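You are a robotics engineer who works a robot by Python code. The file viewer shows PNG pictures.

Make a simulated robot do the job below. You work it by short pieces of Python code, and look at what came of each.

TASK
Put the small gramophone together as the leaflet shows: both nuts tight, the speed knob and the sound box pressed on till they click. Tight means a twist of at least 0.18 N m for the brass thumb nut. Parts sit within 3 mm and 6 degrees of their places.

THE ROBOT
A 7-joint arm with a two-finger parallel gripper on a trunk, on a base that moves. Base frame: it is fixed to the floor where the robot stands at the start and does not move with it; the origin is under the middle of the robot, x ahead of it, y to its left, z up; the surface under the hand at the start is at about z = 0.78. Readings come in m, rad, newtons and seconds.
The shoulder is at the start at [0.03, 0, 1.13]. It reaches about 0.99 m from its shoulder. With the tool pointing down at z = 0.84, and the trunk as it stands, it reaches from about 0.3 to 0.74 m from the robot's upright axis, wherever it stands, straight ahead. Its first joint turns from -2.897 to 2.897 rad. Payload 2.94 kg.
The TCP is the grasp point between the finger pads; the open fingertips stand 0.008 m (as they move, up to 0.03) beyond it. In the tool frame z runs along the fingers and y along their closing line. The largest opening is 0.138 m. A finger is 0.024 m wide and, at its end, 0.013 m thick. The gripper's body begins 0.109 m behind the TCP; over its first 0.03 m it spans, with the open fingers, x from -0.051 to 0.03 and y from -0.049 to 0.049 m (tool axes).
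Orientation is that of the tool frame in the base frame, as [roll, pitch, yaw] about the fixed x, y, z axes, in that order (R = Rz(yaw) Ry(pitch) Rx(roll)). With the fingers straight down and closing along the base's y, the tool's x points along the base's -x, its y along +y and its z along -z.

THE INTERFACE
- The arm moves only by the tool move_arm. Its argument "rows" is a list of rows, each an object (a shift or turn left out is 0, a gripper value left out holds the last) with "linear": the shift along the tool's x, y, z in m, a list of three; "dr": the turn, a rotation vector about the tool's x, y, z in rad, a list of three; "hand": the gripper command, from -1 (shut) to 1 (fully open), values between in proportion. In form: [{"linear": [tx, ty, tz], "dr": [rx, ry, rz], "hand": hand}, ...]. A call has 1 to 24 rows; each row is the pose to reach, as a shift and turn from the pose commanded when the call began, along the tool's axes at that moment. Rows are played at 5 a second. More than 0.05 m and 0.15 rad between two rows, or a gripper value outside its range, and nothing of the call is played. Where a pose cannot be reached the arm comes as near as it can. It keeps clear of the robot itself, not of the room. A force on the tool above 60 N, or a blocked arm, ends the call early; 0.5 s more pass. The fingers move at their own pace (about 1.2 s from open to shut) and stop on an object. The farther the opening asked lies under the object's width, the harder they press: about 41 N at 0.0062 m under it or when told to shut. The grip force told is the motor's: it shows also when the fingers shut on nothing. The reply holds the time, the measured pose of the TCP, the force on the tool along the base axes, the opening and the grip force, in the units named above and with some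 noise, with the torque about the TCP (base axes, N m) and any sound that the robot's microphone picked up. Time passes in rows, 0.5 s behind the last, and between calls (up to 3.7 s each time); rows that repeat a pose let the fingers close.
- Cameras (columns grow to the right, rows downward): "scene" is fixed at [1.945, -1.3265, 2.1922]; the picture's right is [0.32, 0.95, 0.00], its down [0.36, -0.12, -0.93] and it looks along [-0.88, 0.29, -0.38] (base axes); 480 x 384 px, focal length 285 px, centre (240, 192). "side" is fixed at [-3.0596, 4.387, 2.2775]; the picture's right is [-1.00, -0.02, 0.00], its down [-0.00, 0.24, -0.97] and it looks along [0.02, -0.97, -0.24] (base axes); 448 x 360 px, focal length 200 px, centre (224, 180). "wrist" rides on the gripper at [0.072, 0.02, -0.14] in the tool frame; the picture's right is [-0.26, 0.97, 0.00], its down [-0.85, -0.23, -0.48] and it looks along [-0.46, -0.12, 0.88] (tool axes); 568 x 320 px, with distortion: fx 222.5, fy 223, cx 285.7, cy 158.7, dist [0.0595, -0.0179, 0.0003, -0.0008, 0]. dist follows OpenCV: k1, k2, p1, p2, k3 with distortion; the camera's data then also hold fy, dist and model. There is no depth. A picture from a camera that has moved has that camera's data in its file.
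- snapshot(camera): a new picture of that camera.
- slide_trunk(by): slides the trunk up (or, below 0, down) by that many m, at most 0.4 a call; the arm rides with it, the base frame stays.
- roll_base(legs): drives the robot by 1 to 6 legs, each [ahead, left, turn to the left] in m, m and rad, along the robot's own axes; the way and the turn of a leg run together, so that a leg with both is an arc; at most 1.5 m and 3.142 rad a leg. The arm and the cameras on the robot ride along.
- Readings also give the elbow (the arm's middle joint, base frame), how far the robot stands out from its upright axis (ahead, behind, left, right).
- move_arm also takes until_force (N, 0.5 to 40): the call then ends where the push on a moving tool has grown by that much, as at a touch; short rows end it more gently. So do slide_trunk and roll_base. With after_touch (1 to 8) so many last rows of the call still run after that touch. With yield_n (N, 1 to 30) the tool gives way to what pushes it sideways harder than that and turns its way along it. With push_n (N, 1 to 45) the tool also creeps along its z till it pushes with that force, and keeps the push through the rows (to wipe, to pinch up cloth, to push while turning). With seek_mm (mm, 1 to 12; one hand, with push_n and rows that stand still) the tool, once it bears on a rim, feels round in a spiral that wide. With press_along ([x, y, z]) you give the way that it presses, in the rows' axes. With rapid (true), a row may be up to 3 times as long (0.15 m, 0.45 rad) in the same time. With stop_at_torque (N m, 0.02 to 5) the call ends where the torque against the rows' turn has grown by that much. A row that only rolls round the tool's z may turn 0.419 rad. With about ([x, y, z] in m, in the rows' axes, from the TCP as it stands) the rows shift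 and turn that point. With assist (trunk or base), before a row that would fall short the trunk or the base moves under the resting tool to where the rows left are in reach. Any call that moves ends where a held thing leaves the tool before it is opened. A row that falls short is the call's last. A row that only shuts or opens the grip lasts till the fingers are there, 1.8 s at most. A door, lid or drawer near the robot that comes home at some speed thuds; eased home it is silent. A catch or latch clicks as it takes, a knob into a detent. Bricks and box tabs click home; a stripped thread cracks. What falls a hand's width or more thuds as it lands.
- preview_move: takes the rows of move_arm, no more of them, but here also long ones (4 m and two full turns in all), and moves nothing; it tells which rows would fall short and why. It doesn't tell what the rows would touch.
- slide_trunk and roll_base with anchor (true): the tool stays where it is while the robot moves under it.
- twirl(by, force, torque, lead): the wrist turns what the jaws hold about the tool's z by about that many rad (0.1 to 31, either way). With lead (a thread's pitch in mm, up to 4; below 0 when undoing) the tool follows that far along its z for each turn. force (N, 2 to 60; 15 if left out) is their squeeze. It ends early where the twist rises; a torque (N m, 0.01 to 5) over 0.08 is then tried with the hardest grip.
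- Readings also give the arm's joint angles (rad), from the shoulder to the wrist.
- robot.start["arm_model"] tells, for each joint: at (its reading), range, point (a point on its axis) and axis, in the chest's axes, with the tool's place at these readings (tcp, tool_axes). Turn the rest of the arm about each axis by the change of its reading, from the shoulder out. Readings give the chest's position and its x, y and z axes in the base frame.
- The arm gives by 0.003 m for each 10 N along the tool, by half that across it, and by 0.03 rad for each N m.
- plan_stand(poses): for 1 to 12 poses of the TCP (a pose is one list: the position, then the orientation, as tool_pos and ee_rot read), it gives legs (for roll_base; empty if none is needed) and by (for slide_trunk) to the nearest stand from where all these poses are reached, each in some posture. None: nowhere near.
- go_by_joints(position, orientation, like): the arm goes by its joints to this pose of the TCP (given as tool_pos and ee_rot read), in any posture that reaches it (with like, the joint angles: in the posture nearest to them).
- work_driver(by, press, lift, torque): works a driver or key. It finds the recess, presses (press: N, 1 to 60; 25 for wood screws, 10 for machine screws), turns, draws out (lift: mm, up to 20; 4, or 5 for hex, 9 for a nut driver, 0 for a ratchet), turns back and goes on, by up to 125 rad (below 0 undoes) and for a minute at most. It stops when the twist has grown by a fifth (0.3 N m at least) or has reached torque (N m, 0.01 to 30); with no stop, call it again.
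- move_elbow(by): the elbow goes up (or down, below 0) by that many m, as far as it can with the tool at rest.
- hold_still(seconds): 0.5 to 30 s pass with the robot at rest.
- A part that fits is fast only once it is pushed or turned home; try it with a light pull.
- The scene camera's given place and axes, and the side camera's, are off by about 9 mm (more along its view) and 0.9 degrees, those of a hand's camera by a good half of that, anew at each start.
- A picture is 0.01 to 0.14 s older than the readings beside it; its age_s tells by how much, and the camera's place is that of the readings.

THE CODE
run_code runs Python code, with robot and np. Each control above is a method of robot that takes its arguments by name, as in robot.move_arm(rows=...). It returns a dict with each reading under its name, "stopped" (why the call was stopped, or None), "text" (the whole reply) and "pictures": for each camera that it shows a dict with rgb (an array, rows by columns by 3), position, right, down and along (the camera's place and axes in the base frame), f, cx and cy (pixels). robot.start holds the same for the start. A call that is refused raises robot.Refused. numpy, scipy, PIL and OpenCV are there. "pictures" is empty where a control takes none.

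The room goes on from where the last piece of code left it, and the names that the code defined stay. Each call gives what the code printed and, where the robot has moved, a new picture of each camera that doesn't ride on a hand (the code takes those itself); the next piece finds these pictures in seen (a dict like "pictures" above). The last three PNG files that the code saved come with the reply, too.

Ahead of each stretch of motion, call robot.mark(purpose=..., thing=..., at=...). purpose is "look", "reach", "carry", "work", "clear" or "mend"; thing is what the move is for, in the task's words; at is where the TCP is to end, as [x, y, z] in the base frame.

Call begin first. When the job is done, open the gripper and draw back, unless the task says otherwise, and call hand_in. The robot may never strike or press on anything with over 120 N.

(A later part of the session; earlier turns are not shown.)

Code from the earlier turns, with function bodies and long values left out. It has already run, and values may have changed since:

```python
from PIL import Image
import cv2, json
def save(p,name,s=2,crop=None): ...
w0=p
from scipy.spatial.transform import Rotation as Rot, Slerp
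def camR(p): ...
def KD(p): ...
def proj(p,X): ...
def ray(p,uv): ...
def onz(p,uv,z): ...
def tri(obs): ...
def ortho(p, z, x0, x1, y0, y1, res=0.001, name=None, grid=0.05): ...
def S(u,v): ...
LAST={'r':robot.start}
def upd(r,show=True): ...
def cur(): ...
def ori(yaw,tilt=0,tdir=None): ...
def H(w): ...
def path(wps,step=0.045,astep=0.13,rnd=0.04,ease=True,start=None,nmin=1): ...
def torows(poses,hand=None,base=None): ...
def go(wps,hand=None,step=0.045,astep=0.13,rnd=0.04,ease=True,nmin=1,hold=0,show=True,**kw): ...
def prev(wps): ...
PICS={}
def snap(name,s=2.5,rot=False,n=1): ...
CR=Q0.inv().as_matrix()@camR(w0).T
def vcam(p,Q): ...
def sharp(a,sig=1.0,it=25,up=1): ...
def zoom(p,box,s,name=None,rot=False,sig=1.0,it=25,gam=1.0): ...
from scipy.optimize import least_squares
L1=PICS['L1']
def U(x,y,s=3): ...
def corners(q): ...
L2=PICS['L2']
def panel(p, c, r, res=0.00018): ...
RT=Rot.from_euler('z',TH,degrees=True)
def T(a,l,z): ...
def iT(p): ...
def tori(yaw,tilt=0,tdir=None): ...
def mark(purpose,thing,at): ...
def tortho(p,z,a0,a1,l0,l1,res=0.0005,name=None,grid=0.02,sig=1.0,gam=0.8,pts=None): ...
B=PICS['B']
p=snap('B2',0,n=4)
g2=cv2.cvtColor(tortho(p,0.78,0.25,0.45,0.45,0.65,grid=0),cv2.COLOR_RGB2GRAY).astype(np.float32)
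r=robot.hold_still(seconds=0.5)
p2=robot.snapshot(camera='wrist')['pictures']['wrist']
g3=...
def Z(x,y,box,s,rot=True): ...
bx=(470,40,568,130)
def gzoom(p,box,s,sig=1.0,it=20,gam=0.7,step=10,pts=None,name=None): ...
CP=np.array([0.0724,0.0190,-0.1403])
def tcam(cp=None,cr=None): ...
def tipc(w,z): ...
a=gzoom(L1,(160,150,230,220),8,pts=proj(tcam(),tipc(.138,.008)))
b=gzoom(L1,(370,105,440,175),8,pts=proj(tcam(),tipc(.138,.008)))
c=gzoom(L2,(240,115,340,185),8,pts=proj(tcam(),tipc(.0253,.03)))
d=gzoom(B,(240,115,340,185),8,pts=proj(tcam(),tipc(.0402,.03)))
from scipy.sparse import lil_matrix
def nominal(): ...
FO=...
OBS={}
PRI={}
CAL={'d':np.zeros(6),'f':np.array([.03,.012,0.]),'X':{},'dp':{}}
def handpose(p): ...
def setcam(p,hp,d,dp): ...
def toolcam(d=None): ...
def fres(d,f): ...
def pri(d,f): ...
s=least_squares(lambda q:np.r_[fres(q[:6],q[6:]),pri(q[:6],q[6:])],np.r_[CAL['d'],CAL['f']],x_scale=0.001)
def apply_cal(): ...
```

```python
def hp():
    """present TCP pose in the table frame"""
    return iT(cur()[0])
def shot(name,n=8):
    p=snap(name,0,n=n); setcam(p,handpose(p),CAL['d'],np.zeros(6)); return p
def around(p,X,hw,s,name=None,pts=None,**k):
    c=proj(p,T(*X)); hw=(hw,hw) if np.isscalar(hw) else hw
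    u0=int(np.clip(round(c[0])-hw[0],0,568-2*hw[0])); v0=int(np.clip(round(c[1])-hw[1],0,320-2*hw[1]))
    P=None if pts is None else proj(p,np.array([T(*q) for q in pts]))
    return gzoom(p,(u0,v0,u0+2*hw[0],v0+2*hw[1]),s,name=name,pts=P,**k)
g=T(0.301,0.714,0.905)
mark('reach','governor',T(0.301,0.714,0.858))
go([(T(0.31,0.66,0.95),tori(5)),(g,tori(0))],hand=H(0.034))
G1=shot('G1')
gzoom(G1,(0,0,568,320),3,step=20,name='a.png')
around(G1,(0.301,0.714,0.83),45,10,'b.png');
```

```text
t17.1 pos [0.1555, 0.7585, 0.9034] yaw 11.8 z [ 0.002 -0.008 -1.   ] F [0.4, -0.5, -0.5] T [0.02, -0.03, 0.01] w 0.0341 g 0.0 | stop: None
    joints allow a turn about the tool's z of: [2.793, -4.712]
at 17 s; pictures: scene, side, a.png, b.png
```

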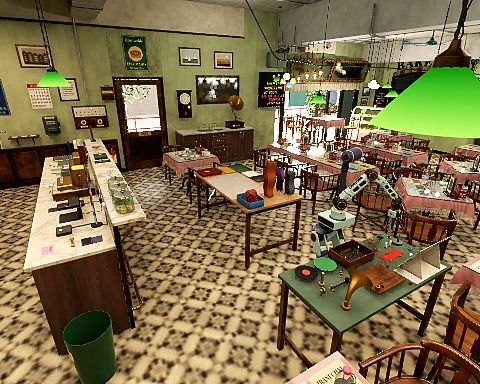

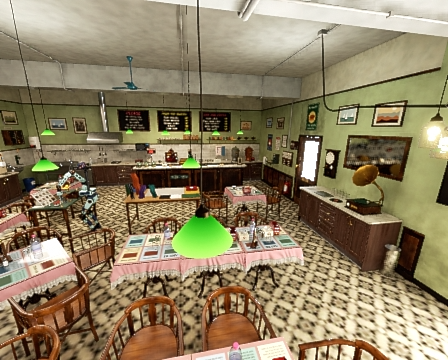

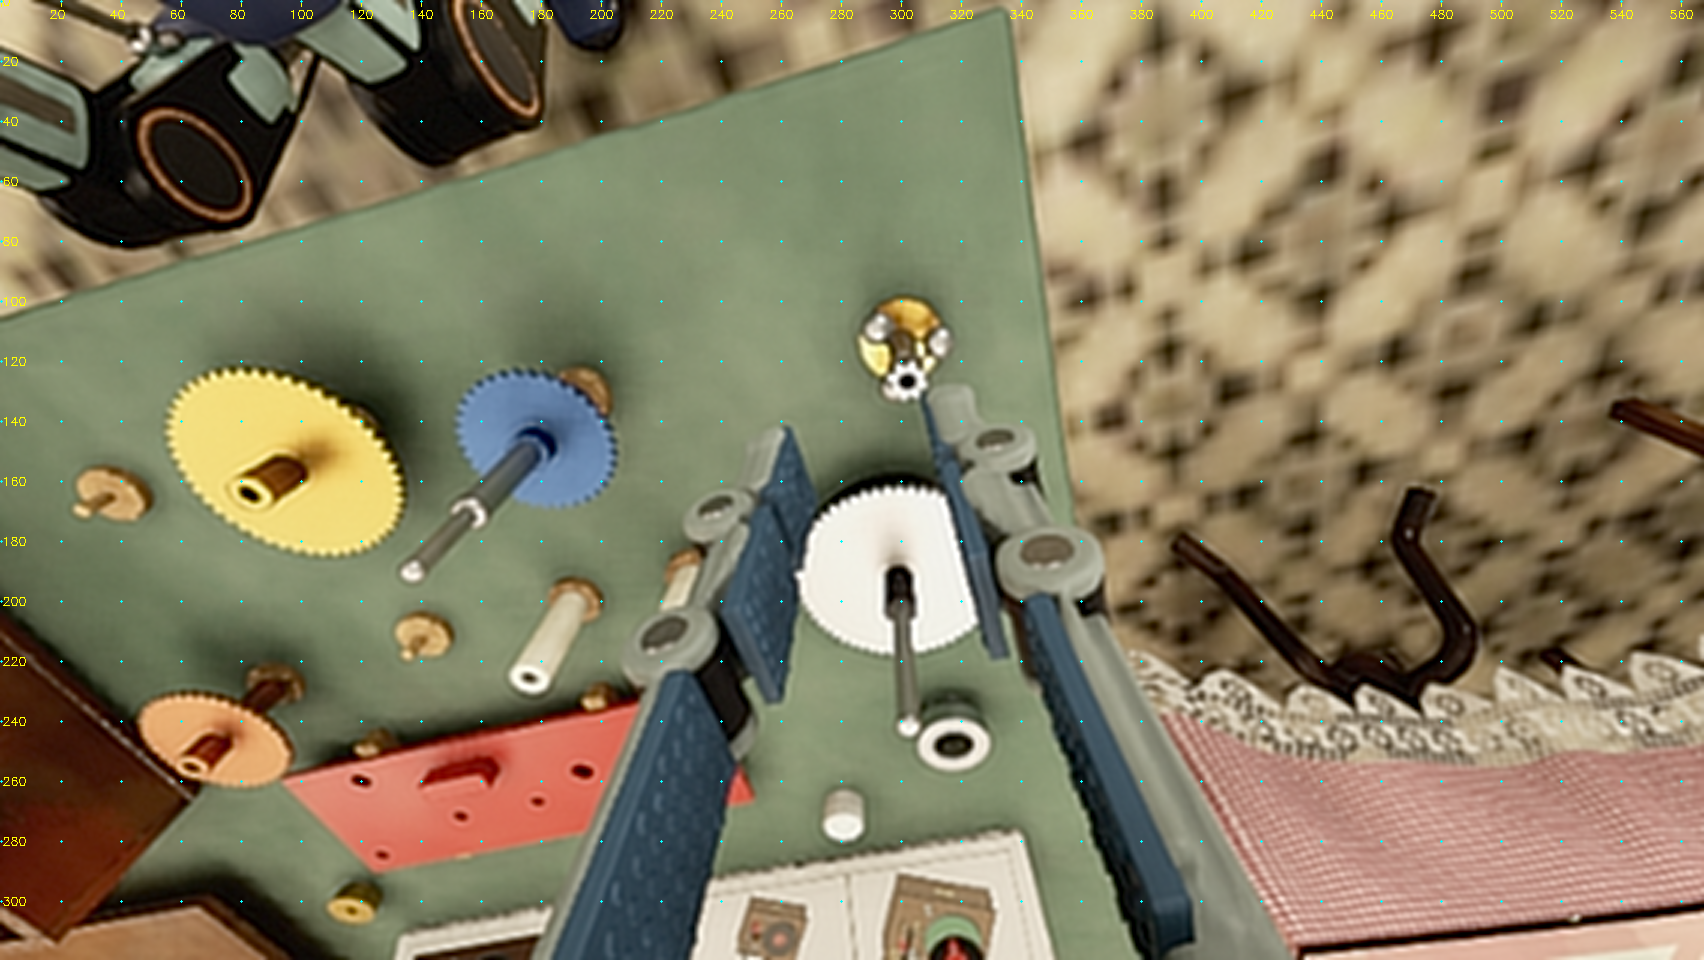

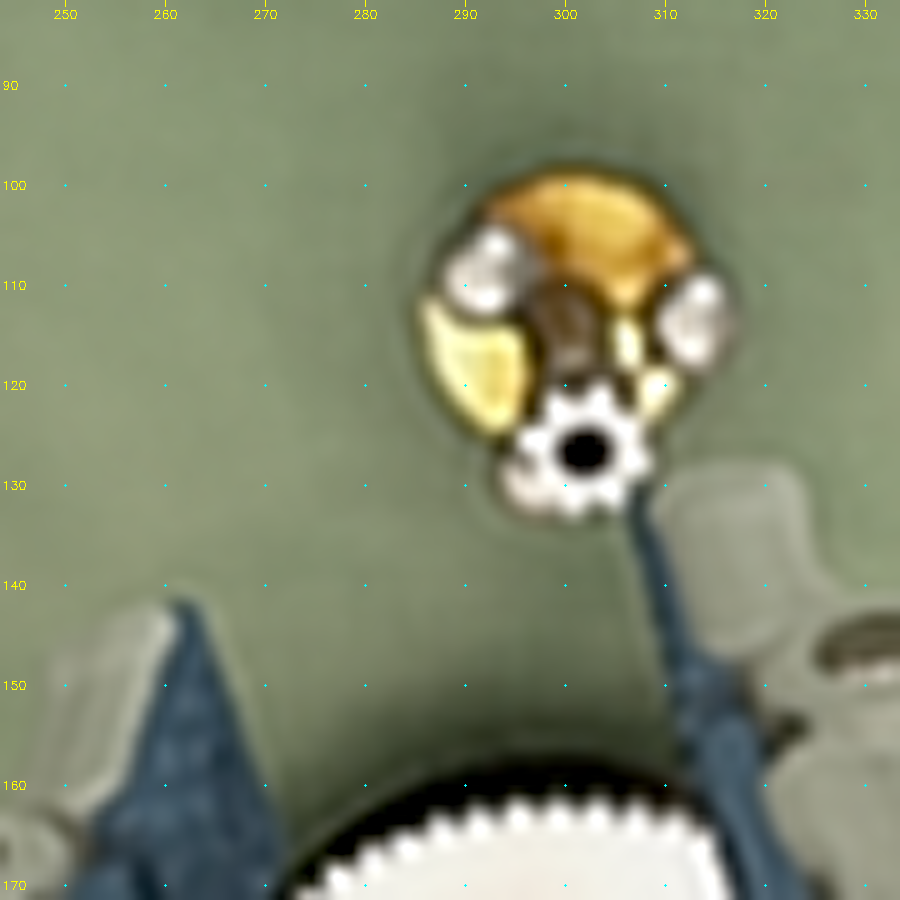

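```python
def V(x,y,s=3): return ((x+.5)/s-.5,(y+.5)/s-.5)
def gray(p):
    if 'g' not in p: p['g']=sharp(p.get('f32',p['rgb']).astype(np.float32),0.9,10).mean(2)
    return p['g']
def blob(p,uv,kind='d',r=3.0,ch=None):
    g=gray(p) if ch is None else ch; c=np.array(uv,float); up=5
    for it in range(5):
        n=int(np.ceil(r))*up; xs=np.arange(-n,n+1)/up; X,Y=np.meshgrid(xs,xs)
        a=cv2.remap(g,(X+c[0]).astype(np.float32),(Y+c[1]).astype(np.float32),cv2.INTER_CUBIC); m=X*X+Y*Y<=r*r
        if kind=='d': a=-a
        hi=a[m].max(); lo=np.percentile(a[m],25); w=np.clip(a-(lo+hi)/2,0,None)*m
        c=c+np.array([(w*X).sum(),(w*Y).sum()])/w.sum()
    return c
def add(name,pic,uv,kind=None,r=3.0,sig=0.4):
    c=blob(PICS[pic],uv,kind,r) if kind else np.array(uv,float)
    OBS.setdefault(name,{})[pic]=(c,sig); return c
def sheet(items,name='a.png',hw=11,s=7,cols=10,show_proj=False):
    tiles=[]
    for nm,pic in items:
        p=PICS[pic]; c=OBS[nm][pic][0] if pic in OBS.get(nm,{}) else proj(p,CAL['X'][nm])
        if 'sh' not in p: p['sh']=sharp(p.get('f32',p['rgb']).astype(np.float32),1.0,20)
        xs=(np.arange(2*hw*s)-hw*s+.5)/s; X,Y=np.meshgrid(xs,xs)
        t=np.clip(cv2.remap(p['sh'],(X+c[0]).astype(np.float32),(Y+c[1]).astype(np.float32),cv2.INTER_CUBIC),0,255)
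        t=np.ascontiguousarray((255*(t/255)**.75).astype(np.uint8)); cv2.circle(t,(hw*s,hw*s),2,(255,0,255),-1)
        cv2.putText(t,nm+' '+pic,(2,12),0,0.42,(0,255,255),1); tiles.append(t)
    cols=min(cols,len(tiles))
    while len(tiles)%cols: tiles.append(np.zeros_like(tiles[0]))
    Image.fromarray(np.vstack([np.hstack(tiles[i:i+cols]) for i in range(0,len(tiles),cols)])).save(name)
VERT=[]  # pairs of points that lie above each other
LEVEL=[] # groups of points of one height
def BA(show=None,quiet=False):
    names=[n for n in OBS if len(OBS[n])>=2 or any(n in v for v in VERT+LEVEL) or n in PRI]; pics=sorted({k for n in names for k in OBS[n]})
    hps={k:handpose(PICS[k]) for k in pics}; X0=[]
    for n in names:
        if n in CAL['X']: X0.append(CAL['X'][n])
        elif len(OBS[n])>=2: X0.append(tri([(PICS[k],o[0]) for k,o in OBS[n].items()])[0])
        else:
            k,o=list(OBS[n].items())[0]; X0.append(onz(PICS[k],o[0],PRI.get(n,(0.82,))[0]))
    ix={n:i for i,n in enumerate(names)}; n0=9+6*len(pics)
    per={k:([ix[n] for n in names if k in OBS[n]],np.array([OBS[n][k][0] for n in names if k in OBS[n]]),np.array([OBS[n][k][1] for n in names if k in OBS[n]])) for k in pics}
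    cams={k:{j:w0[j] for j in('f','fy','cx','cy','dist')} for k in pics}
    def res(q,sp=False):
        d,f=q[:6],q[6:9]; X=q[n0:].reshape(-1,3); out=[fres(d,f),pri(d,f)]; dep=[list(range(9))]*(len(out[0])+9)
        for j,k in enumerate(pics):
            dp=q[9+6*j:15+6*j]; c=setcam(cams[k],hps[k],d,dp); I,uv,sg=per[k]
            e=np.nan_to_num((proj(c,X[I])-uv)/sg[:,None],nan=50); e=e/(1+(e**2).sum(1,keepdims=True)/9)**.25
            out+=[e.ravel(),dp/np.array([.0007]*3+[.0016]*3)]
            if sp:
                pj=list(range(9+6*j,15+6*j))
                for i in I: dep+=[list(range(6))+pj+[n0+3*i,n0+3*i+1,n0+3*i+2]]*2
                dep+=[pj]*6
        for v in VERT:
            for b in v[1:]:
                if v[0] in ix and b in ix: out.append((X[ix[v[0]],:2]-X[ix[b],:2])/.0002); dep+=[[n0+3*ix[v[0]]+t,n0+3*ix[b]+t] for t in(0,1)]
        for v in LEVEL:
            for b in v[1:]:
                if v[0] in ix and b in ix: out.append([(X[ix[v[0]],2]-X[ix[b],2])/.0002]); dep.append([n0+3*ix[v[0]]+2,n0+3*ix[b]+2])
        for n,(z,sg) in PRI.items():
            if n in ix: out.append([(X[ix[n],2]-z)/sg]); dep.append([n0+3*ix[n]+2])
        out=np.concatenate(out)
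        return (out,dep) if sp else out
    q=np.r_[CAL['d'],CAL['f'],np.concatenate([CAL['dp'].get(k,np.zeros(6)) for k in pics]),np.ravel(X0)]
    r,dep=res(q,True); S=lil_matrix((len(r),len(q)))
    for i,dd in enumerate(dep): S[i,dd]=1
    from scipy.optimize._numdiff import approx_derivative,group_columns
    S=S.tocsc(); grp=group_columns(S)
    for it in range(12):
        r=res(q); J=approx_derivative(res,q,'2-point',abs_step=1e-7,f0=r,sparsity=(S,grp)).toarray()
        Hh=J.T@J+np.eye(len(q))*1.0; dq=-np.linalg.solve(Hh,J.T@r); q=q+dq
        if np.abs(dq).max()<1e-5: break
    sd=np.sqrt(np.diag(np.linalg.inv(Hh)))
    CAL['d'],CAL['f']=q[:6],q[6:9]
    for j,k in enumerate(pics): CAL['dp'][k]=q[9+6*j:15+6*j]
    for n in names: CAL['X'][n]=q[n0+3*ix[n]:n0+3*ix[n]+3]
    apply_cal()
    if not quiet: print('cal',(q[:9]*1000).round(2),'sd',(sd[:9]*1000).round(1),'rms %.2f'%np.sqrt(np.mean(res(q)**2)))
    for n in (names if show is None else show):
        print('%-9s'%n,(iT(CAL['X'][n])*1000).round(1),'sd',(sd[n0+3*ix[n]:n0+3*ix[n]+3]*1000).round(1),' '.join('%s:%.1f'%(k,np.linalg.norm(proj(PICS[k],CAL['X'][n])-o[0])) for k,o in OBS[n].items()))
def X(n): return iT(CAL['X'][n])
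for nm,b,g_,kind,r in [('gov',None,(907,381),'d',3.5),('spin',(295,711),(412,571),'b',4.5),('barl',(148,443),(909,727),'b',4.5),('pilB',(590,522),(528,678),'d',3),
   ('brass',(668,766),(248,493),'d',3.5),('cup',(374,354),(955,746),'d',7),('rh_cop',(769,376),(538,801),'d',3),('rh_brs',(847,376),(461,816),'d',3)]:
    add(nm,'B',Z(282,517,bx,10) if b is None else U(*b),kind,r); add(nm,'G1',V(*g_),kind,r)
add('spsh','B',U(355,727),sig=1);add('spsh','G1',V(470,513),sig=1); VERT.append(('spin','spsh'))
add('knob','B',U(531,295),sig=1);add('knob','G1',V(845,824),sig=1)
add('peg1','B',U(938,776),sig=.7);add('peg1','G1',V(82,509),sig=.7)
add('nut1','w0',V(1210,68,2.5),'d',2.5);add('nut1','G1',V(352,907),'d',2.5)
sheet([(n,k) for n in OBS for k in OBS[n]],cols=8)
BA()
```

```text
cal [ 4.92  1.63  7.51  6.29 -4.15  4.83 28.85 11.73  0.61] sd [1.  0.7 0.9 3.3 5.8 2.6 0.8 0.2 0.3] rms 0.42
gov       [306.1 725.9 825.4] sd [1.1 0.9 1.7] B:0.1 G1:0.1
spin      [297.  594.  896.4] sd [0.8 0.7 1.1] B:0.2 G1:0.2
barl      [403.5 700.5 880.4] sd [1.2 0.8 1.5] B:0.2 G1:0.1
pilB      [391.1 544.1 830.6] sd [1.1 0.9 1.5] B:0.1 G1:0.1
brass     [286.6 494.3 830.2] sd [1.  0.9 1.3] B:0.1 G1:0.1
cup       [517.6 702.4 796.5] sd [1.7 1.3 2.3] B:0.1 G1:0.1
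rh_cop    [506.9 469.7 792.8] sd [1.7 1.3 2.2] B:0.1 G1:0.1
rh_brs    [507.2 422.5 792.4] sd [1.7 1.3 2.2] B:0.1 G1:0.1
spsh      [297.  594.  867.7] sd [0.8 0.7 1.5] B:0.7 G1:0.2
knob      [575.4 627.4 789.1] sd [3.4 1.9 3.4] B:0.2 G1:0.2
peg1      [285.8 384.6 795.1] sd [1.3 1.4 2. ] B:0.3 G1:0.3
nut1      [574.3 306.5 789.4] sd [2.4 2.4 1.6] w0:0.2 G1:0.2
at 17 s; pictures: a.png
```

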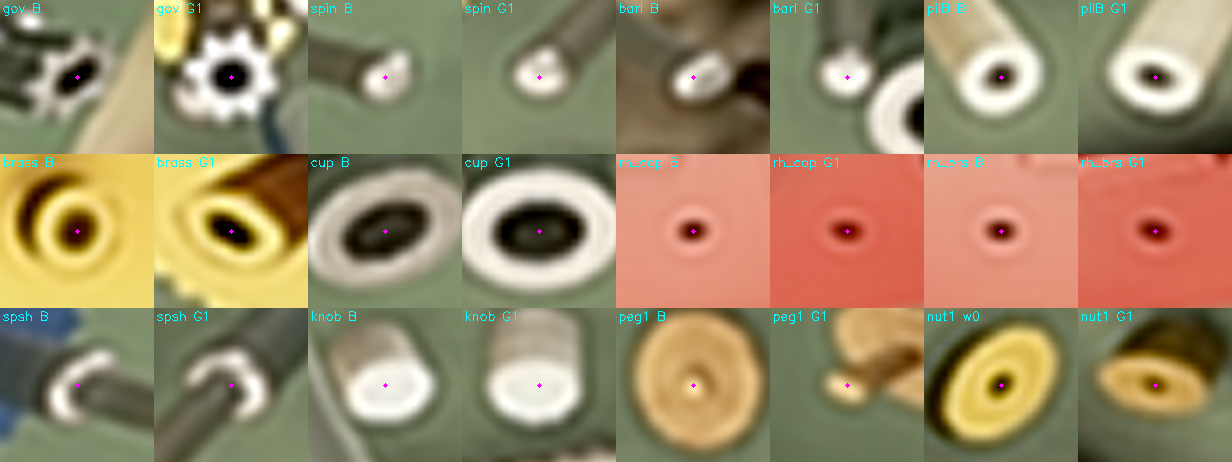

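```python
def hz(p,uv,al):
    """height at which the ray passes the vertical line through table point al, and the miss"""
    v=ray(p,uv); o=p['position']; c=T(al[0],al[1],0); t=((c-o)[:2]@v[:2])/(v[:2]@v[:2]); q=o+t*v
    return round(q[2],4),round(np.linalg.norm((q-c)[:2]),4)
def circ(al,z,r,n=24): return [(al[0]+r*np.cos(t),al[1]+r*np.sin(t),z) for t in np.arange(n)*2*np.pi/n]
def side(p,al,z0,z1,hw,res=0.00015,sig=1.0,gam=.7,tick=0.005):
    """resample the picture on the upright plane through al that faces the camera"""
    c=T(al[0],al[1],0); d=(c-p['position']); d[2]=0; d/=np.linalg.norm(d); rt=np.array([d[1],-d[0],0])
    zs=np.arange(z1,z0,-res); ss=np.arange(-hw,hw,res)
    G=c+zs[:,None,None]*np.array([0,0,1.])+ss[None,:,None]*rt
    uv=np.nan_to_num(proj(p,G),nan=-100).astype(np.float32)
    im=np.clip(cv2.remap(sharp(p['f32'],sig,20) if 'f32' in p else p['rgb'].astype(np.float32),uv[...,0],uv[...,1],cv2.INTER_CUBIC),0,255)
    im=np.ascontiguousarray((255*(im/255)**gam).astype(np.uint8))
    for z in np.arange(np.ceil(z0/tick)*tick,z1,tick):
        i=int((z1-z)/res); cv2.putText(im,'%.0f'%(z*1000),(0,i+4),0,0.35,(255,255,0),1)
        for s_ in np.arange(-np.floor(hw/.01)*.01,hw,.01): cv2.circle(im,(int((s_+hw)/res),i),1,(255,0,255) if abs(s_)<1e-6 else (0,255,255),-1)
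    return im
def cat(ims,name='a.png'):
    h=max(i.shape[0] for i in ims)
    Image.fromarray(np.hstack([np.pad(i,((0,h-i.shape[0]),(0,2),(0,0))) for i in ims])).save(name)
cat([side(B,X('gov'),.76,.905,.025,.00018),side(B,X('barl'),.76,.905,.05,.00018),side(G1,X('spin'),.76,.905,.035,.00018),side(G1,X('pilB'),.76,.905,.02,.00018)])
for nm,b,g_ in [('peg1base',(936,778),(112,494))]:
    print(iT(tri([(B,U(*b)),(G1,V(*g_))])[0]))
```

```text
[0.2861 0.3838 0.7823]
at 17 s; pictures: a.png
```

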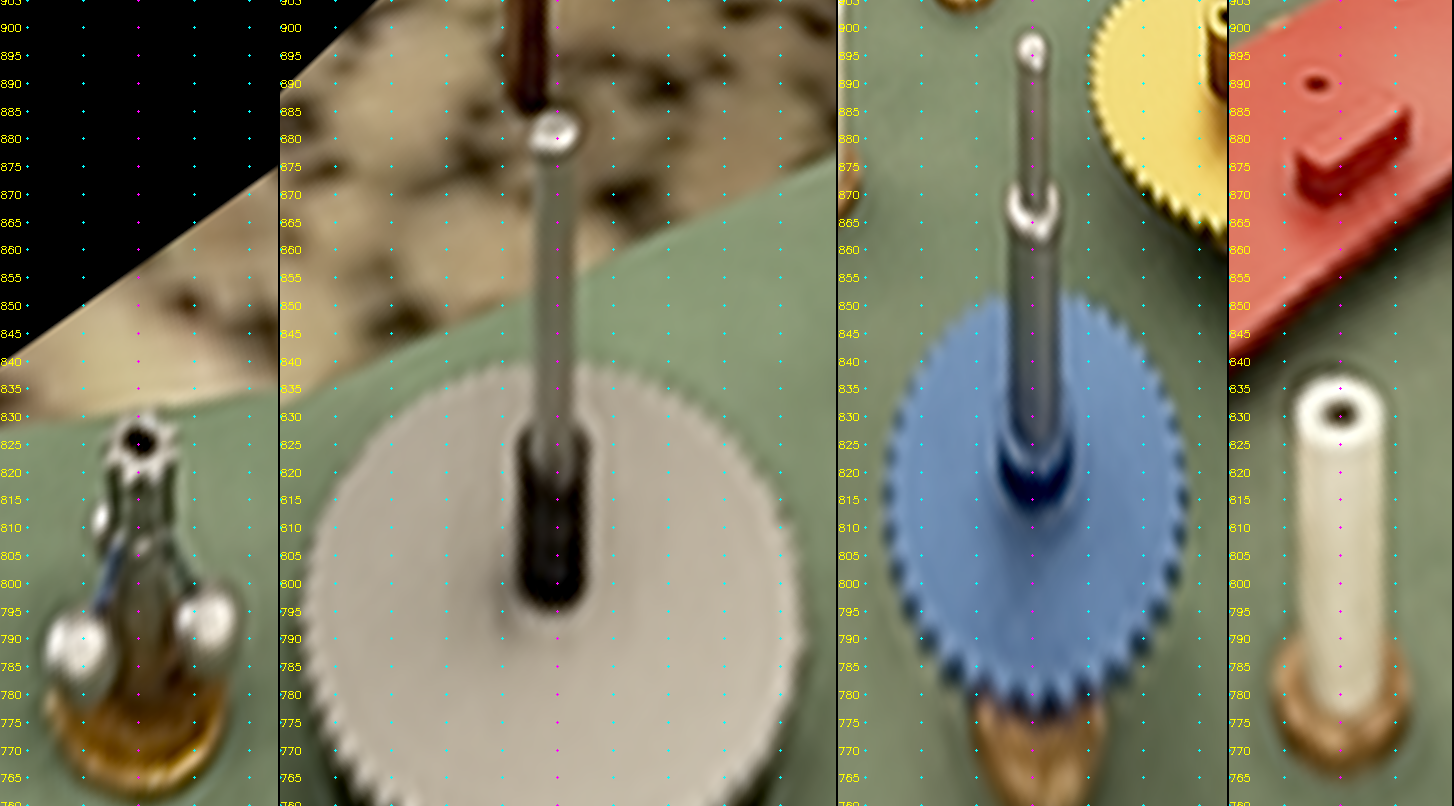

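```python
_upd=upd
def upd(r,show=True):
    LAST['est']=None; return _upd(r,show)
def cur():
    if LAST.get('est'): 
        p=PICS[LAST['est']]; return p['hand'][0].copy(),p['hand'][1]
    r=LAST['r']; return np.array(r['tool_pos'],float),Rot.from_euler('xyz',r['ee_rot'])
def shot(name,n=8):
    e=LAST.get('est'); LAST['est']=None
    p=snap(name,0,n=n); setcam(p,handpose(p),CAL['d'],np.zeros(6)); LAST['est']=name
    a,Q=p['hand']; M=(RT.inv()*Q).as_matrix()
    print(name,'hand',(iT(a)*1000).round(1),'yaw %.1f'%np.degrees(np.arctan2(-M[0,1],M[1,1])),'z',M[:2,2].round(4)); return p
LAST['est']='G1'
def grip(hand=-1,show=True):
    return upd(robot.move_arm(rows=[{'hand':float(hand)}]),show)
g=X('gov')
mark('reach','governor',T(g[0],g[1],0.842))
go([(T(g[0],g[1],0.868),tori(0)),(T(g[0],g[1],0.842),tori(0))],step=0.02,rnd=0.015)
G2=shot('G2')
around(G2,g,45,10,'b.png',pts=[g,iT(G2['hand'][0]+G2['hand'][1].apply([0,0,G2['hand'][0][2]-g[2]]))]);
```

```text
t18.5 pos [0.1531, 0.7739, 0.8433] yaw 11.3 z [-0.005  0.004 -1.   ] F [-0.9, 0.3, -0.7] T [0.0, 0.0, 0.03] w 0.0341 g 0.0 | stop: None
    joints allow a turn about the tool's z of: [2.793, -4.712]
G2 hand [303.8 727.6 843.1] yaw -0.2 z [-0.0039  0.0052]
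at 18 s; pictures: scene, side, b.png
```

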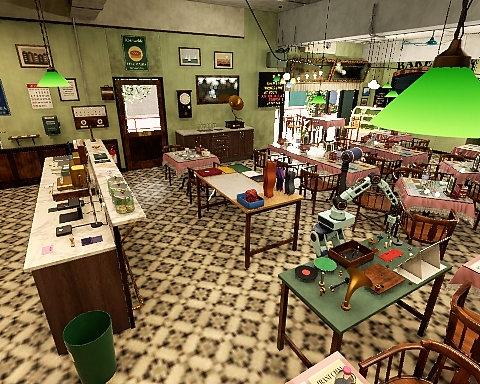

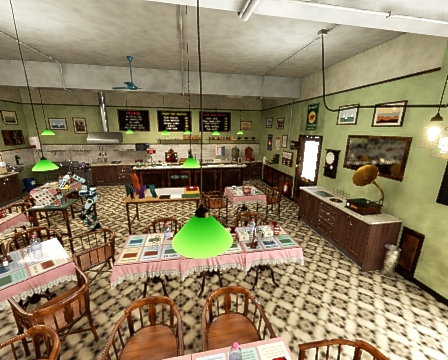

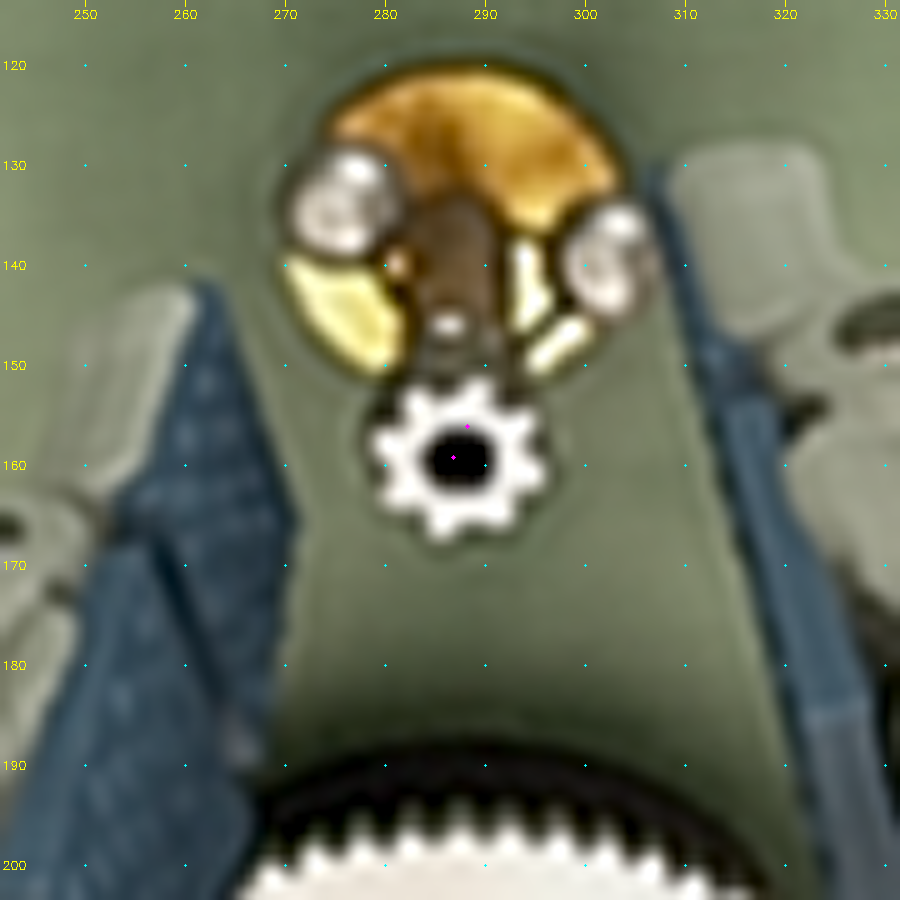

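```python
CMD={'p':cur()[0],'Q':cur()[1]}
def cmd(): return CMD['p'].copy(),CMD['Q']
def blend(k):
    a,Q=cur(); CMD['p']=CMD['p']*(1-k)+a*k; CMD['Q']=Rot.concatenate([CMD['Q'],Q]).mean([1-k+1e-9,k])
def run(ps,hs=None,show=True,k=0.2,**kw):
    """play absolute poses as rows from the tracked commanded pose"""
    r=robot.move_arm(rows=torows(ps,hs,cmd()),**kw); upd(r,show or bool(r['stopped']))
    CMD['p'],CMD['Q']=np.array(ps[-1][0],float),ps[-1][1]
    d=iT(cur()[0]-CMD['p'])*1000; dr=RT.inv().apply((cur()[1]*CMD['Q'].inv()).as_rotvec())*1000
    if show: print('    at',(hp()*1000).round(1),'meas-cmd mm',d.round(1),'mrad',dr.round(0),'F(table)',iT(r.get('mean force',r['ft_force'])).round(1))
    special=r['stopped'] or any(x in kw for x in('push_n','yield_n','seek_mm','after_touch')) or np.abs(d).max()>6
    blend(1.0 if special else k)
    return r
def go(wps,hand=None,step=0.045,astep=0.13,rnd=0.04,ease=True,nmin=1,hold=0,show=True,k=0.2,**kw):
    ps=path(wps,step,astep,rnd,ease,start=cmd(),nmin=nmin); ps+= [ps[-1]]*hold
    hs=[hand(i/(max(len(ps)-1,1))) for i in range(len(ps))] if callable(hand) else [hand]*len(ps)
    while ps:
        n=len(ps) if len(ps)<=24 else min(24,(len(ps)+1)//2)
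        r=run(ps[:n],hs[:n],show and n==len(ps),k,**kw); ps=ps[n:]; hs=hs[n:]
        if r['stopped']: break
    return r
def _upd(r,show=True):
    LAST['r']=r
    if show:
        known=('t:','tool_pos','ee_rot','ft_force','torque:','gripper_width','grip_force','joint angles','elbow','trunk travel','robot x','stands out','chest','joints allow','mean force')
        ex=[l for l in r['text'].split('\n') if not l.startswith(known)]
        print('t%.1f'%r['t'],'F',r['ft_force'],'T',r['torque'],'w',r['gripper_width'],'g',r['grip_force'],'| stop:',r['stopped'],' / '.join(ex))
    return r
def intool(p,uv,z):
    """point of the picture on the tool-frame plane z"""
    c=toolcam(); return onz(c,uv,z)
add('gov','G2',(287.3,159.3),'d',5)
mark('reach','governor',cur()[0])
grip(-1)
G3=shot('G3')
c=blob(G3,(287,159),'d',5); print(c)
around(G3,g,45,10,'b.png');
```

```text
t19.2 F [-0.4, -0.5, -0.3] T [-0.01, -0.03, 0.02] w 0.0105 g 40.5 | stop: None 
G3 hand [303.8 727.6 842.8] yaw -0.2 z [-0.004   0.0052]
[290.1285 159.4873]
at 19 s; pictures: scene, side, b.png
```

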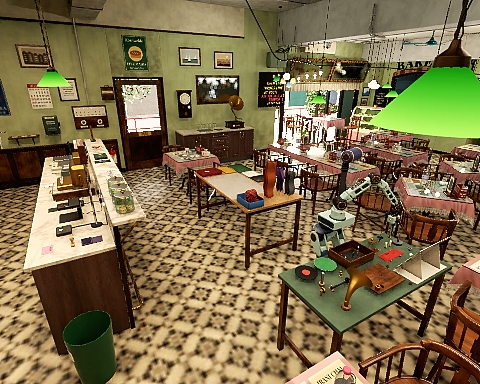

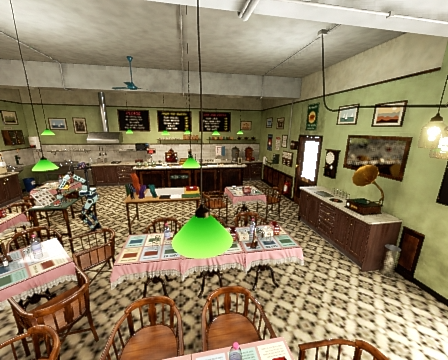

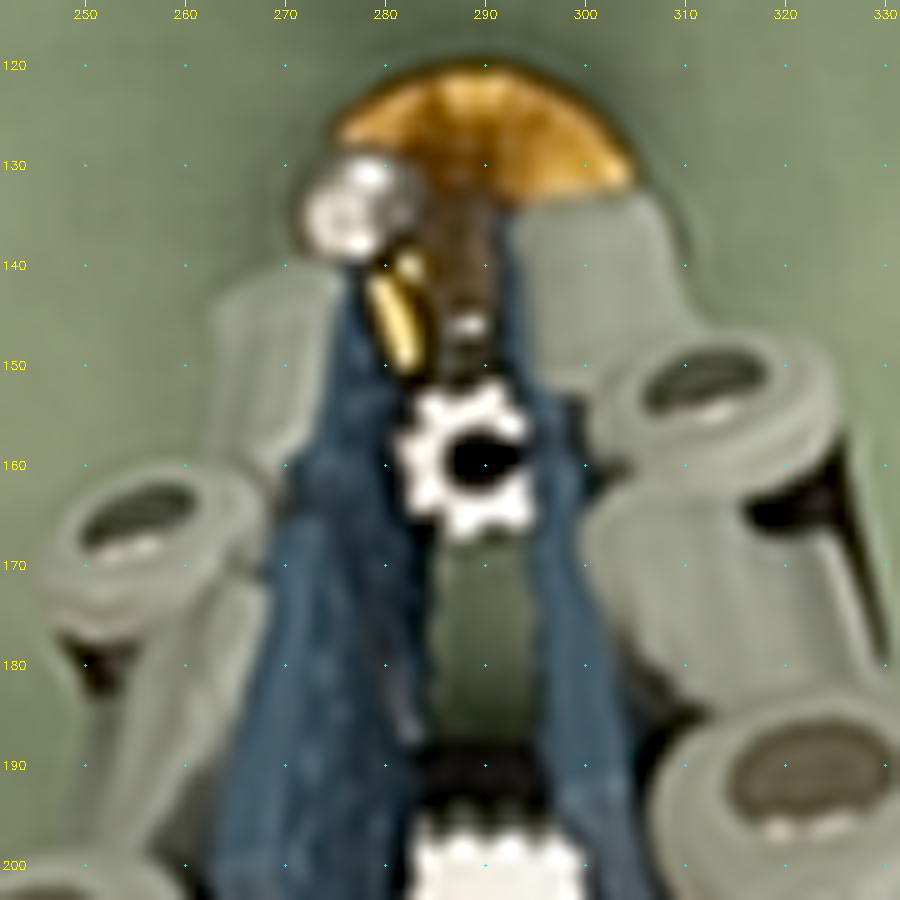

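```python
BA(['gov'])
zt=G2['hand'][1].inv().apply(CAL['X']['gov']-G2['hand'][0]); print(zt*1000, intool(G3,(289.7,159.5),zt[2])*1000)
h=hp()
mark('carry','governor',T(0.365,0.185,0.856))
go([(T(h[0],h[1],0.90),tori(0)),(T(0.32,0.69,0.985),tori(0)),(T(0.35,0.50,0.99),tori(0)),(T(0.37,0.17,0.965),tori(0))])
C1=shot('C1')
gzoom(C1,(0,0,568,320),3,step=20,name='a.png');
```

```text
cal [ 5.04  1.59  7.57  6.03 -5.04  4.87 28.82 11.73  0.6 ] sd [0.9 0.7 0.9 3.3 5.3 2.6 0.8 0.2 0.3] rms 0.41
gov       [306.3 726.1 825.4] sd [0.9 0.6 1.6] B:0.1 G1:0.1 G2:0.1
[-2.691  -1.3955 17.6663] [-3.1456  0.3065 17.6663]
t23.1 F [-0.2, -0.5, -0.5] T [0.01, 0.02, -0.03] w 0.0105 g 40.7 | stop: None 
    at [368.  169.5 963.7] meas-cmd mm [-2.  -0.5 -1.3] mrad [ 2. -3. -3.] F(table) [-0.3 -0.5 -0.5]
C1 hand [367.9 169.7 963.5] yaw -0.1 z [0.0031 0.0025]
at 23 s; pictures: scene, side, a.png
```

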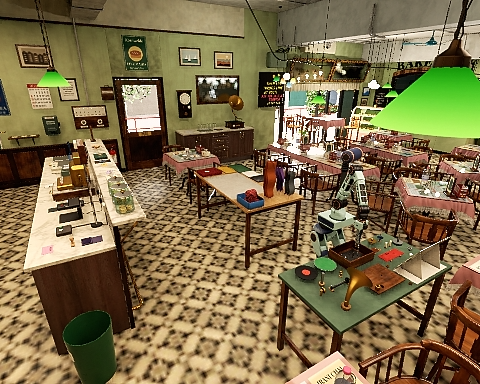

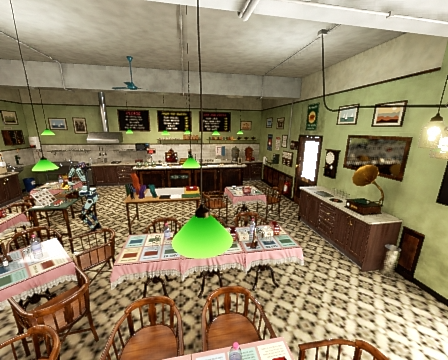

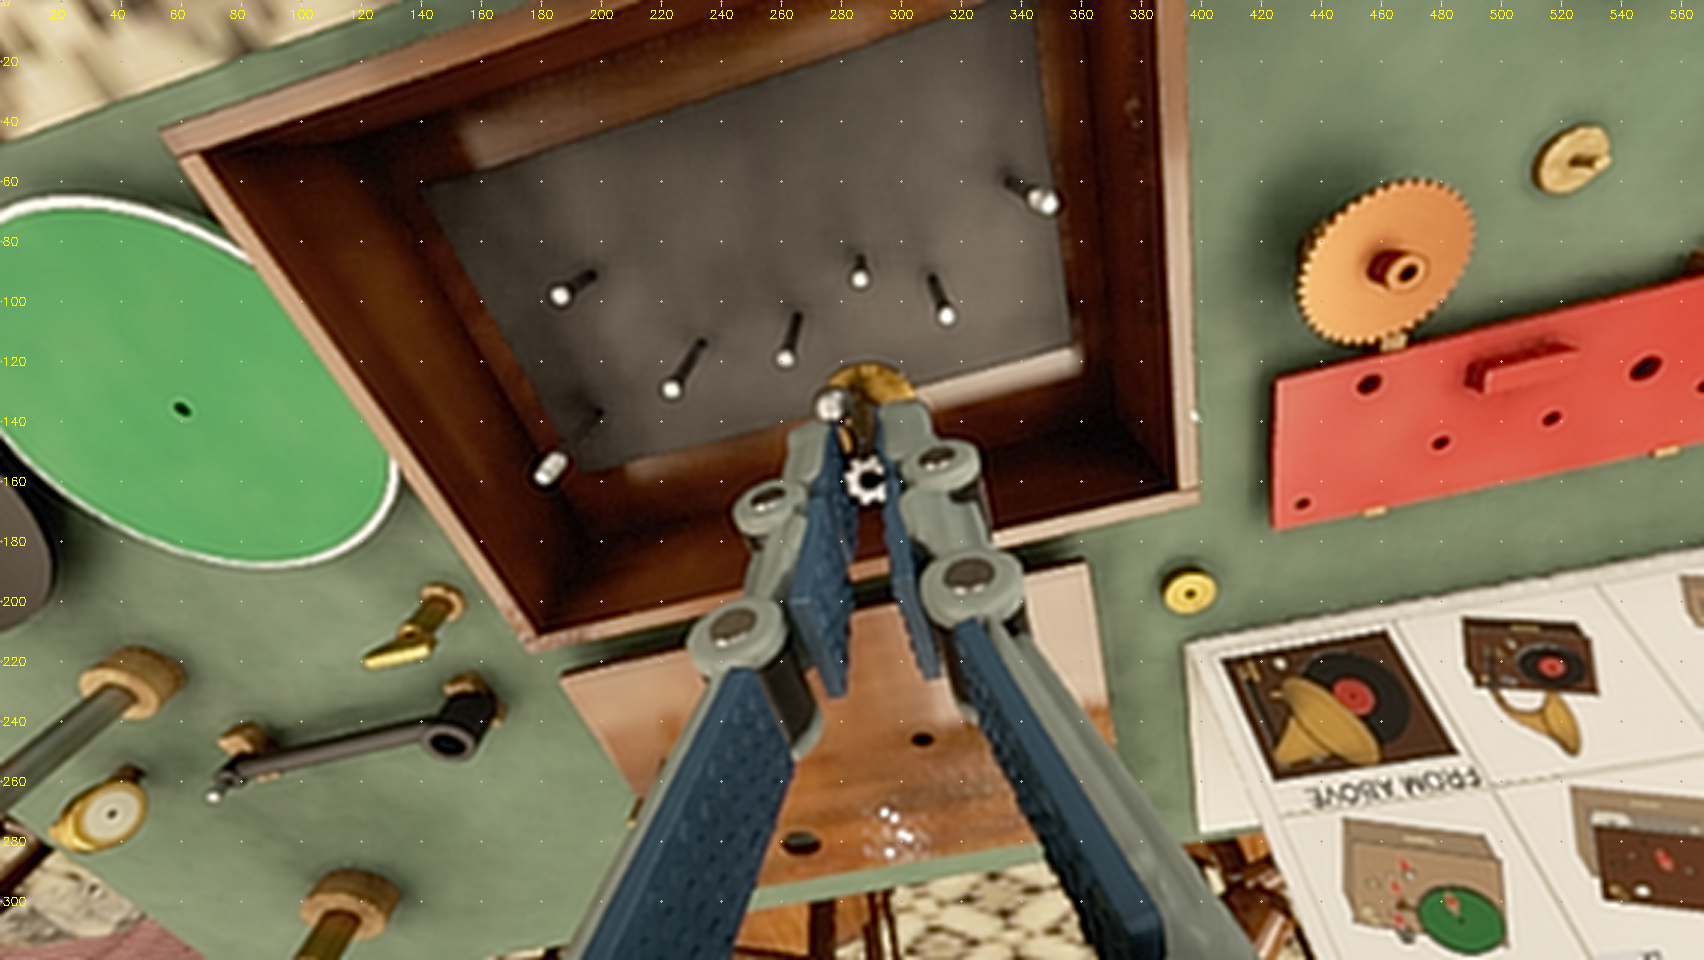

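```python
new=[]
def A(nm,pic,uv,kind=None,r=3.0,sig=0.4): add(nm,pic,uv,kind,r,sig); new.append((nm,pic))
for nm,b,c in [('p_gov',(1378,564),(947,315)),('p_spin',(1427,620),(860,279)),('p_cop',(1537,565),(786,357)),('p_brs',(1655,566),(672,389))]:
    A(nm,'B',U(*b),'b',4); A(nm,'C1',V(*c),'b',4)
A('p_bar','C1',V(560,295),'b',4); LEVEL.append(('p_spin','p_bar'))
A('sL','B',U(1318,626),sig=.8);A('sL','C1',V(1049,203),sig=.8)
A('sR','C1',V(544,475),sig=.8); LEVEL.append(('sL','sR'))
for nm,b,c in [('b_gov',(1297,607),(933,278)),('b_spin',(1371,641),(861,260)),('b_brs',(1532,610),(702,344)),('b_bar',(1656,698),(593,275))]:
    A(nm,'B',U(*b),sig=1); A(nm,'C1',V(*c),sig=1); VERT.append((nm,'p'+nm[1:]))
A('b_cop','C1',V(797,317),sig=1);VERT.append(('b_cop','p_cop'))
A('b_sR','C1',V(600,413),sig=1);VERT.append(('b_sR','sR'))
A('b_sL','C1',V(1009,181),sig=1);VERT.append(('b_sL','sL'))
LEVEL.append(('b_gov','b_spin','b_brs','b_bar','b_cop','b_sR','b_sL')); LEVEL.append(('p_gov','p_cop','p_brs'))
A('rh_cop','C1',V(1551,419),'d');A('rh_brs','C1',V(1440,443),'d');A('nut1','C1',V(1190,593),'d',2.5)
A('rh_bar','C1',V(1369,384),'d',5);A('rh_bar','G1',V(361,780),'d',4);A('rh_spin','C1',V(1645,368),'d',6);A('rh_spin','G1',V(582,771),'d',5)
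A('rh_sR','C1',V(1302,503),'d');A('rh_sR','G1',V(382,855),'d')
A('copper','C1',V(1407,273),'d',3.5);A('copper','G1',V(191,767),'d',2.2)
A('bh_spin','C1',V(922,739),'d',4);A('bh_spin','B',U(1276,210),'d',4);A('bh_spin','w0',V(1010,245,2.5),'d',4)
A('bh_cup','C1',V(801,843),'d',6.5);A('bh_cup','B',U(1393,133),'d',7);A('bh_cup','w0',V(919,364,2.5),'d',7)
A('tt','C1',V(182,409),'d',3.5);A('tt','w0',V(565,42,2.5),'d',3)
A('cFL','C1',V(1199,501),sig=.8);A('cFL','B',U(1139,356),sig=.8)
A('cFR','C1',V(529,653),sig=.8);A('cFR','w0',V(789,144,2.5),sig=.8)
A('cNR','C1',V(160,129),sig=.8);A('cNL','B',U(1300,912),sig=.8);LEVEL.append(('cFL','cFR','cNR','cNL'))
sheet(new,cols=11)
BA()
```

```text
cal [ 5.56  1.74  7.88  7.03 -8.62  4.72 28.7  11.75  0.6 ] sd [0.7 0.4 0.8 1.8 3.4 1.7 0.8 0.2 0.3] rms 0.34
gov       [306.7 726.1 825.2] sd [0.8 0.6 1.3] B:0.1 G1:0.1 G2:0.0
spin      [297.3 594.  896.3] sd [0.7 0.6 1. ] B:0.2 G1:0.2
barl      [404.  700.7 880.7] sd [1.  0.7 1.2] B:0.2 G1:0.2
pilB      [391.7 544.2 831. ] sd [0.9 0.7 1.2] B:0.1 G1:0.1
brass     [287.1 494.3 830.2] sd [0.8 0.7 1.1] B:0.1 G1:0.1
cup       [518.4 702.6 797.4] sd [1.4 1.  1.7] B:0.1 G1:0.1
rh_cop    [507.9 469.6 793.7] sd [1.1 0.8 1.2] B:0.1 G1:0.0 C1:0.0
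rh_brs    [508.  422.6 793.6] sd [1.1 0.9 1.2] B:0.0 G1:0.1 C1:0.1
spsh      [297.3 594.  867.6] sd [0.7 0.6 1.4] B:0.6 G1:0.3
knob      [576.3 627.6 790.3] sd [3.2 1.7 2.8] B:0.3 G1:0.2
peg1      [286.6 384.7 795.3] sd [1.1 1.2 1.6] B:0.3 G1:0.3
nut1      [576.  305.4 790.3] sd [1.2 1.  1.3] w0:0.1 G1:0.1 C1:0.0
p_gov     [363.7 202.6 849.5] sd [1.  0.7 1.4] B:0.0 C1:0.1
p_spin    [347.1 173.9 827.5] sd [1.  0.8 1.6] B:0.1 C1:0.1
p_cop     [363.2 139.6 849.5] sd [1.  0.8 1.4] B:0.0 C1:0.0
p_brs     [363.3  92.6 849.5] sd [1.1 0.9 1.4] B:0.1 C1:0.0
p_bar     [322.   58.  827.5] sd [1.1 1.1 1.6] C1:0.1
sL        [334.  242.1 857.2] sd [1.  0.8 1.7] B:0.1 C1:0.2
sR        [381.9  31.9 857.2] sd [1.5 1.3 1.7] C1:0.3
b_gov     [363.7 202.6 792.6] sd [1.  0.7 1.8] B:0.3 C1:0.7
b_spin    [347.1 173.9 792.6] sd [1.  0.8 1.8] B:0.2 C1:0.5
b_brs     [363.3  92.6 792.6] sd [1.1 0.9 1.8] B:0.4 C1:0.3
b_bar     [322.   58.  792.6] sd [1.2 1.1 1.8] B:0.0 C1:0.7
b_cop     [363.2 139.6 792.6] sd [1.1 0.8 1.8] C1:0.1
b_sR      [382.   31.9 792.6] sd [1.6 1.3 1.8] C1:0.5
b_sL      [334.  242.1 792.6] sd [1.  0.8 1.8] C1:0.6
rh_bar    [466.6 387.9 793.6] sd [1.  0.9 1.2] C1:0.1 G1:0.1
rh_spin   [491.9 504.1 793.7] sd [1.1 0.9 1.2] C1:0.0 G1:0.0
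rh_sR     [526.9 361.3 793.7] sd [1.2 0.9 1.3] C1:0.1 G1:0.1
copper    [402.1 374.1 829.7] sd [0.9 0.8 1.1] C1:0.0 G1:0.0
bh_spin   [637.3 133.8 804.8] sd [1.5 1.  1.6] C1:0.1 B:0.1 w0:0.2
bh_cup    [716.2  28.  806.1] sd [1.9 1.2 1.8] C1:0.3 B:0.1 w0:0.3
tt        [ 327.2 -136.6  808.5] sd [1.4 1.3 2. ] C1:0.1 w0:0.1
cFL       [462.  283.8 863.2] sd [1.5 1.  1.6] C1:1.0 B:1.2
cFR       [461.6 -15.  863.2] sd [1.5 1.2 1.6] C1:0.3 w0:0.4
cNR       [243.  -14.  863.2] sd [1.2 1.7 1.6] C1:0.0
cNL       [241.9 284.9 863.2] sd [1.  1.2 1.6] B:0.0
at 23 s; pictures: a.png
```

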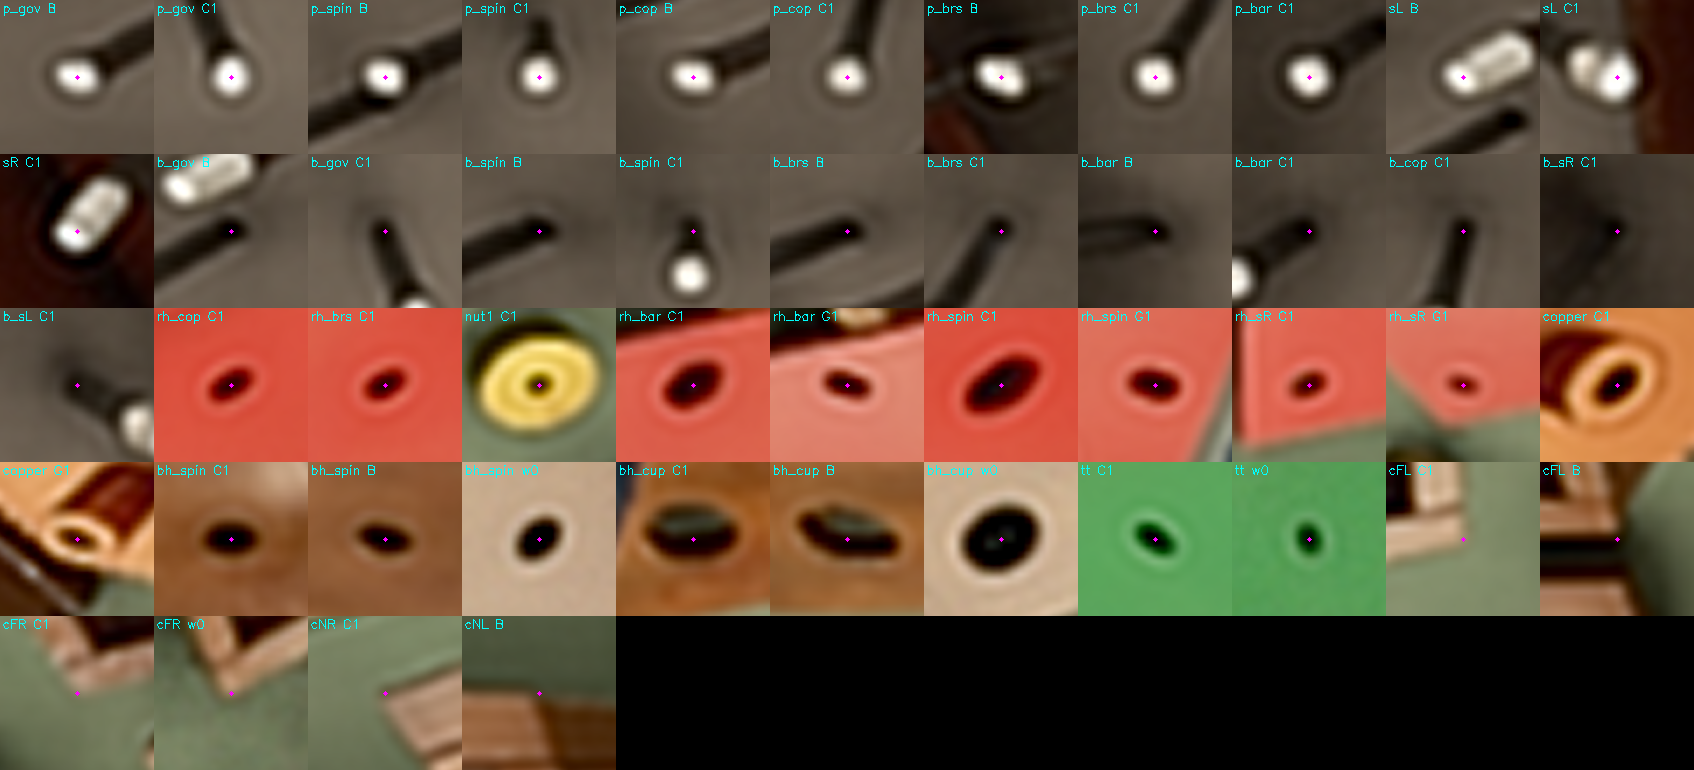

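```python
KIND={**{n:('b',4) for n in('p_gov','p_spin','p_cop','p_brs','p_bar','spin','barl')},**{n:('d',3) for n in('rh_cop','rh_brs','rh_sR','pilB','tt','copper','brass')},'rh_bar':('d',5),'rh_spin':('d',6),'nut1':('d',2.5),'bh_spin':('d',4),'cup':('d',7)}
def track(pic,names,tol=2.5,name='a.png',ba=True,show=()):
    p=PICS[pic]; got=[]
    for n in names:
        c=proj(p,CAL['X'][n])
        if not(np.all(np.isfinite(c)) and 5<c[0]<562 and 5<c[1]<314): continue
        k,r=KIND[n]; r=r*np.clip(0.27/np.linalg.norm(CAL['X'][n]-p['position']),1,1.6)
        b=blob(p,c,k,r)
        if np.linalg.norm(b-c)<tol: OBS[n][pic]=(b,0.4); got.append((n,pic))
        else: print('skip',n,(b-c).round(1))
    if got and name: sheet(got,name,cols=12,s=5)
    if ba:
        BA(list(show),quiet=True); a,Q=p['hand']; M=(RT.inv()*Q).as_matrix()
        print(pic,'hand',(iT(a)*1000).round(1),'z',M[:2,2].round(4),'res',{n:round(float(np.linalg.norm(proj(p,CAL['X'][n])-OBS[n][pic][0])),1) for n,_ in got})
def held(off,pose=None):
    a,Q=pose or cur(); return iT(a+Q.apply(off))
def tcp_for(P,off,Q): return T(*P)-Q.apply(off)
zt=G2['hand'][1].inv().apply(CAL['X']['gov']-G2['hand'][0]); top=intool(G3,(289.7,159.5),zt[2]); print(top*1000,intool(C1,blob(C1,(289.7,159.5),'d',5),zt[2])*1000,intool(G3,blob(G3,(289.7,159.5),'d',5),zt[2])*1000)
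off=top+np.array([-0.0002,-0.0005,0.049])
P=X('p_gov'); blend(0.5)
go([(tcp_for(P+[0,0,.025],off,tori(0)),tori(0)),(tcp_for(P+[0,0,.005],off,tori(0)),tori(0))],step=0.025,rnd=0.01)
C2=shot('C2')
track('C2',['p_spin','p_cop','p_brs','p_bar','rh_bar','rh_brs','rh_cop','rh_sR','nut1','copper'],show=['p_gov'])
print('bore',held(off)*1000)
around(C2,P,60,7,'b.png');
```

```text
[-3.3155  0.2789 17.9326] [-3.3869  0.6627 17.9326] [-3.3901  0.6094 17.9326]
t24.2 F [-0.2, 0.2, -0.3] T [-0.04, 0.0, 0.01] w 0.0105 g 40.7 | stop: None 
    at [360.8 204.  921.7] meas-cmd mm [0.6 1.1 0.3] mrad [ 2. -3. -1.] F(table) [-0.2  0.2 -0.3]
C2 hand [360.9 203.4 921.1] yaw -0.1 z [0.0032 0.0016]
p_gov     [364.  202.9 849.6] sd [0.9 0.6 1.4] B:0.0 C1:0.1
C2 hand [360.4 202.9 920.7] z [0.0028 0.0011] res {'p_spin': 0.1, 'p_cop': 0.1, 'p_brs': 0.1, 'p_bar': 0.0, 'rh_bar': 0.0, 'rh_brs': 0.1, 'rh_cop': 0.1, 'rh_sR': 0.1, 'nut1': 0.0, 'copper': 0.0}
bore [364.0818 202.7859 853.8058]
at 24 s; pictures: scene, side, a.png, b.png
```

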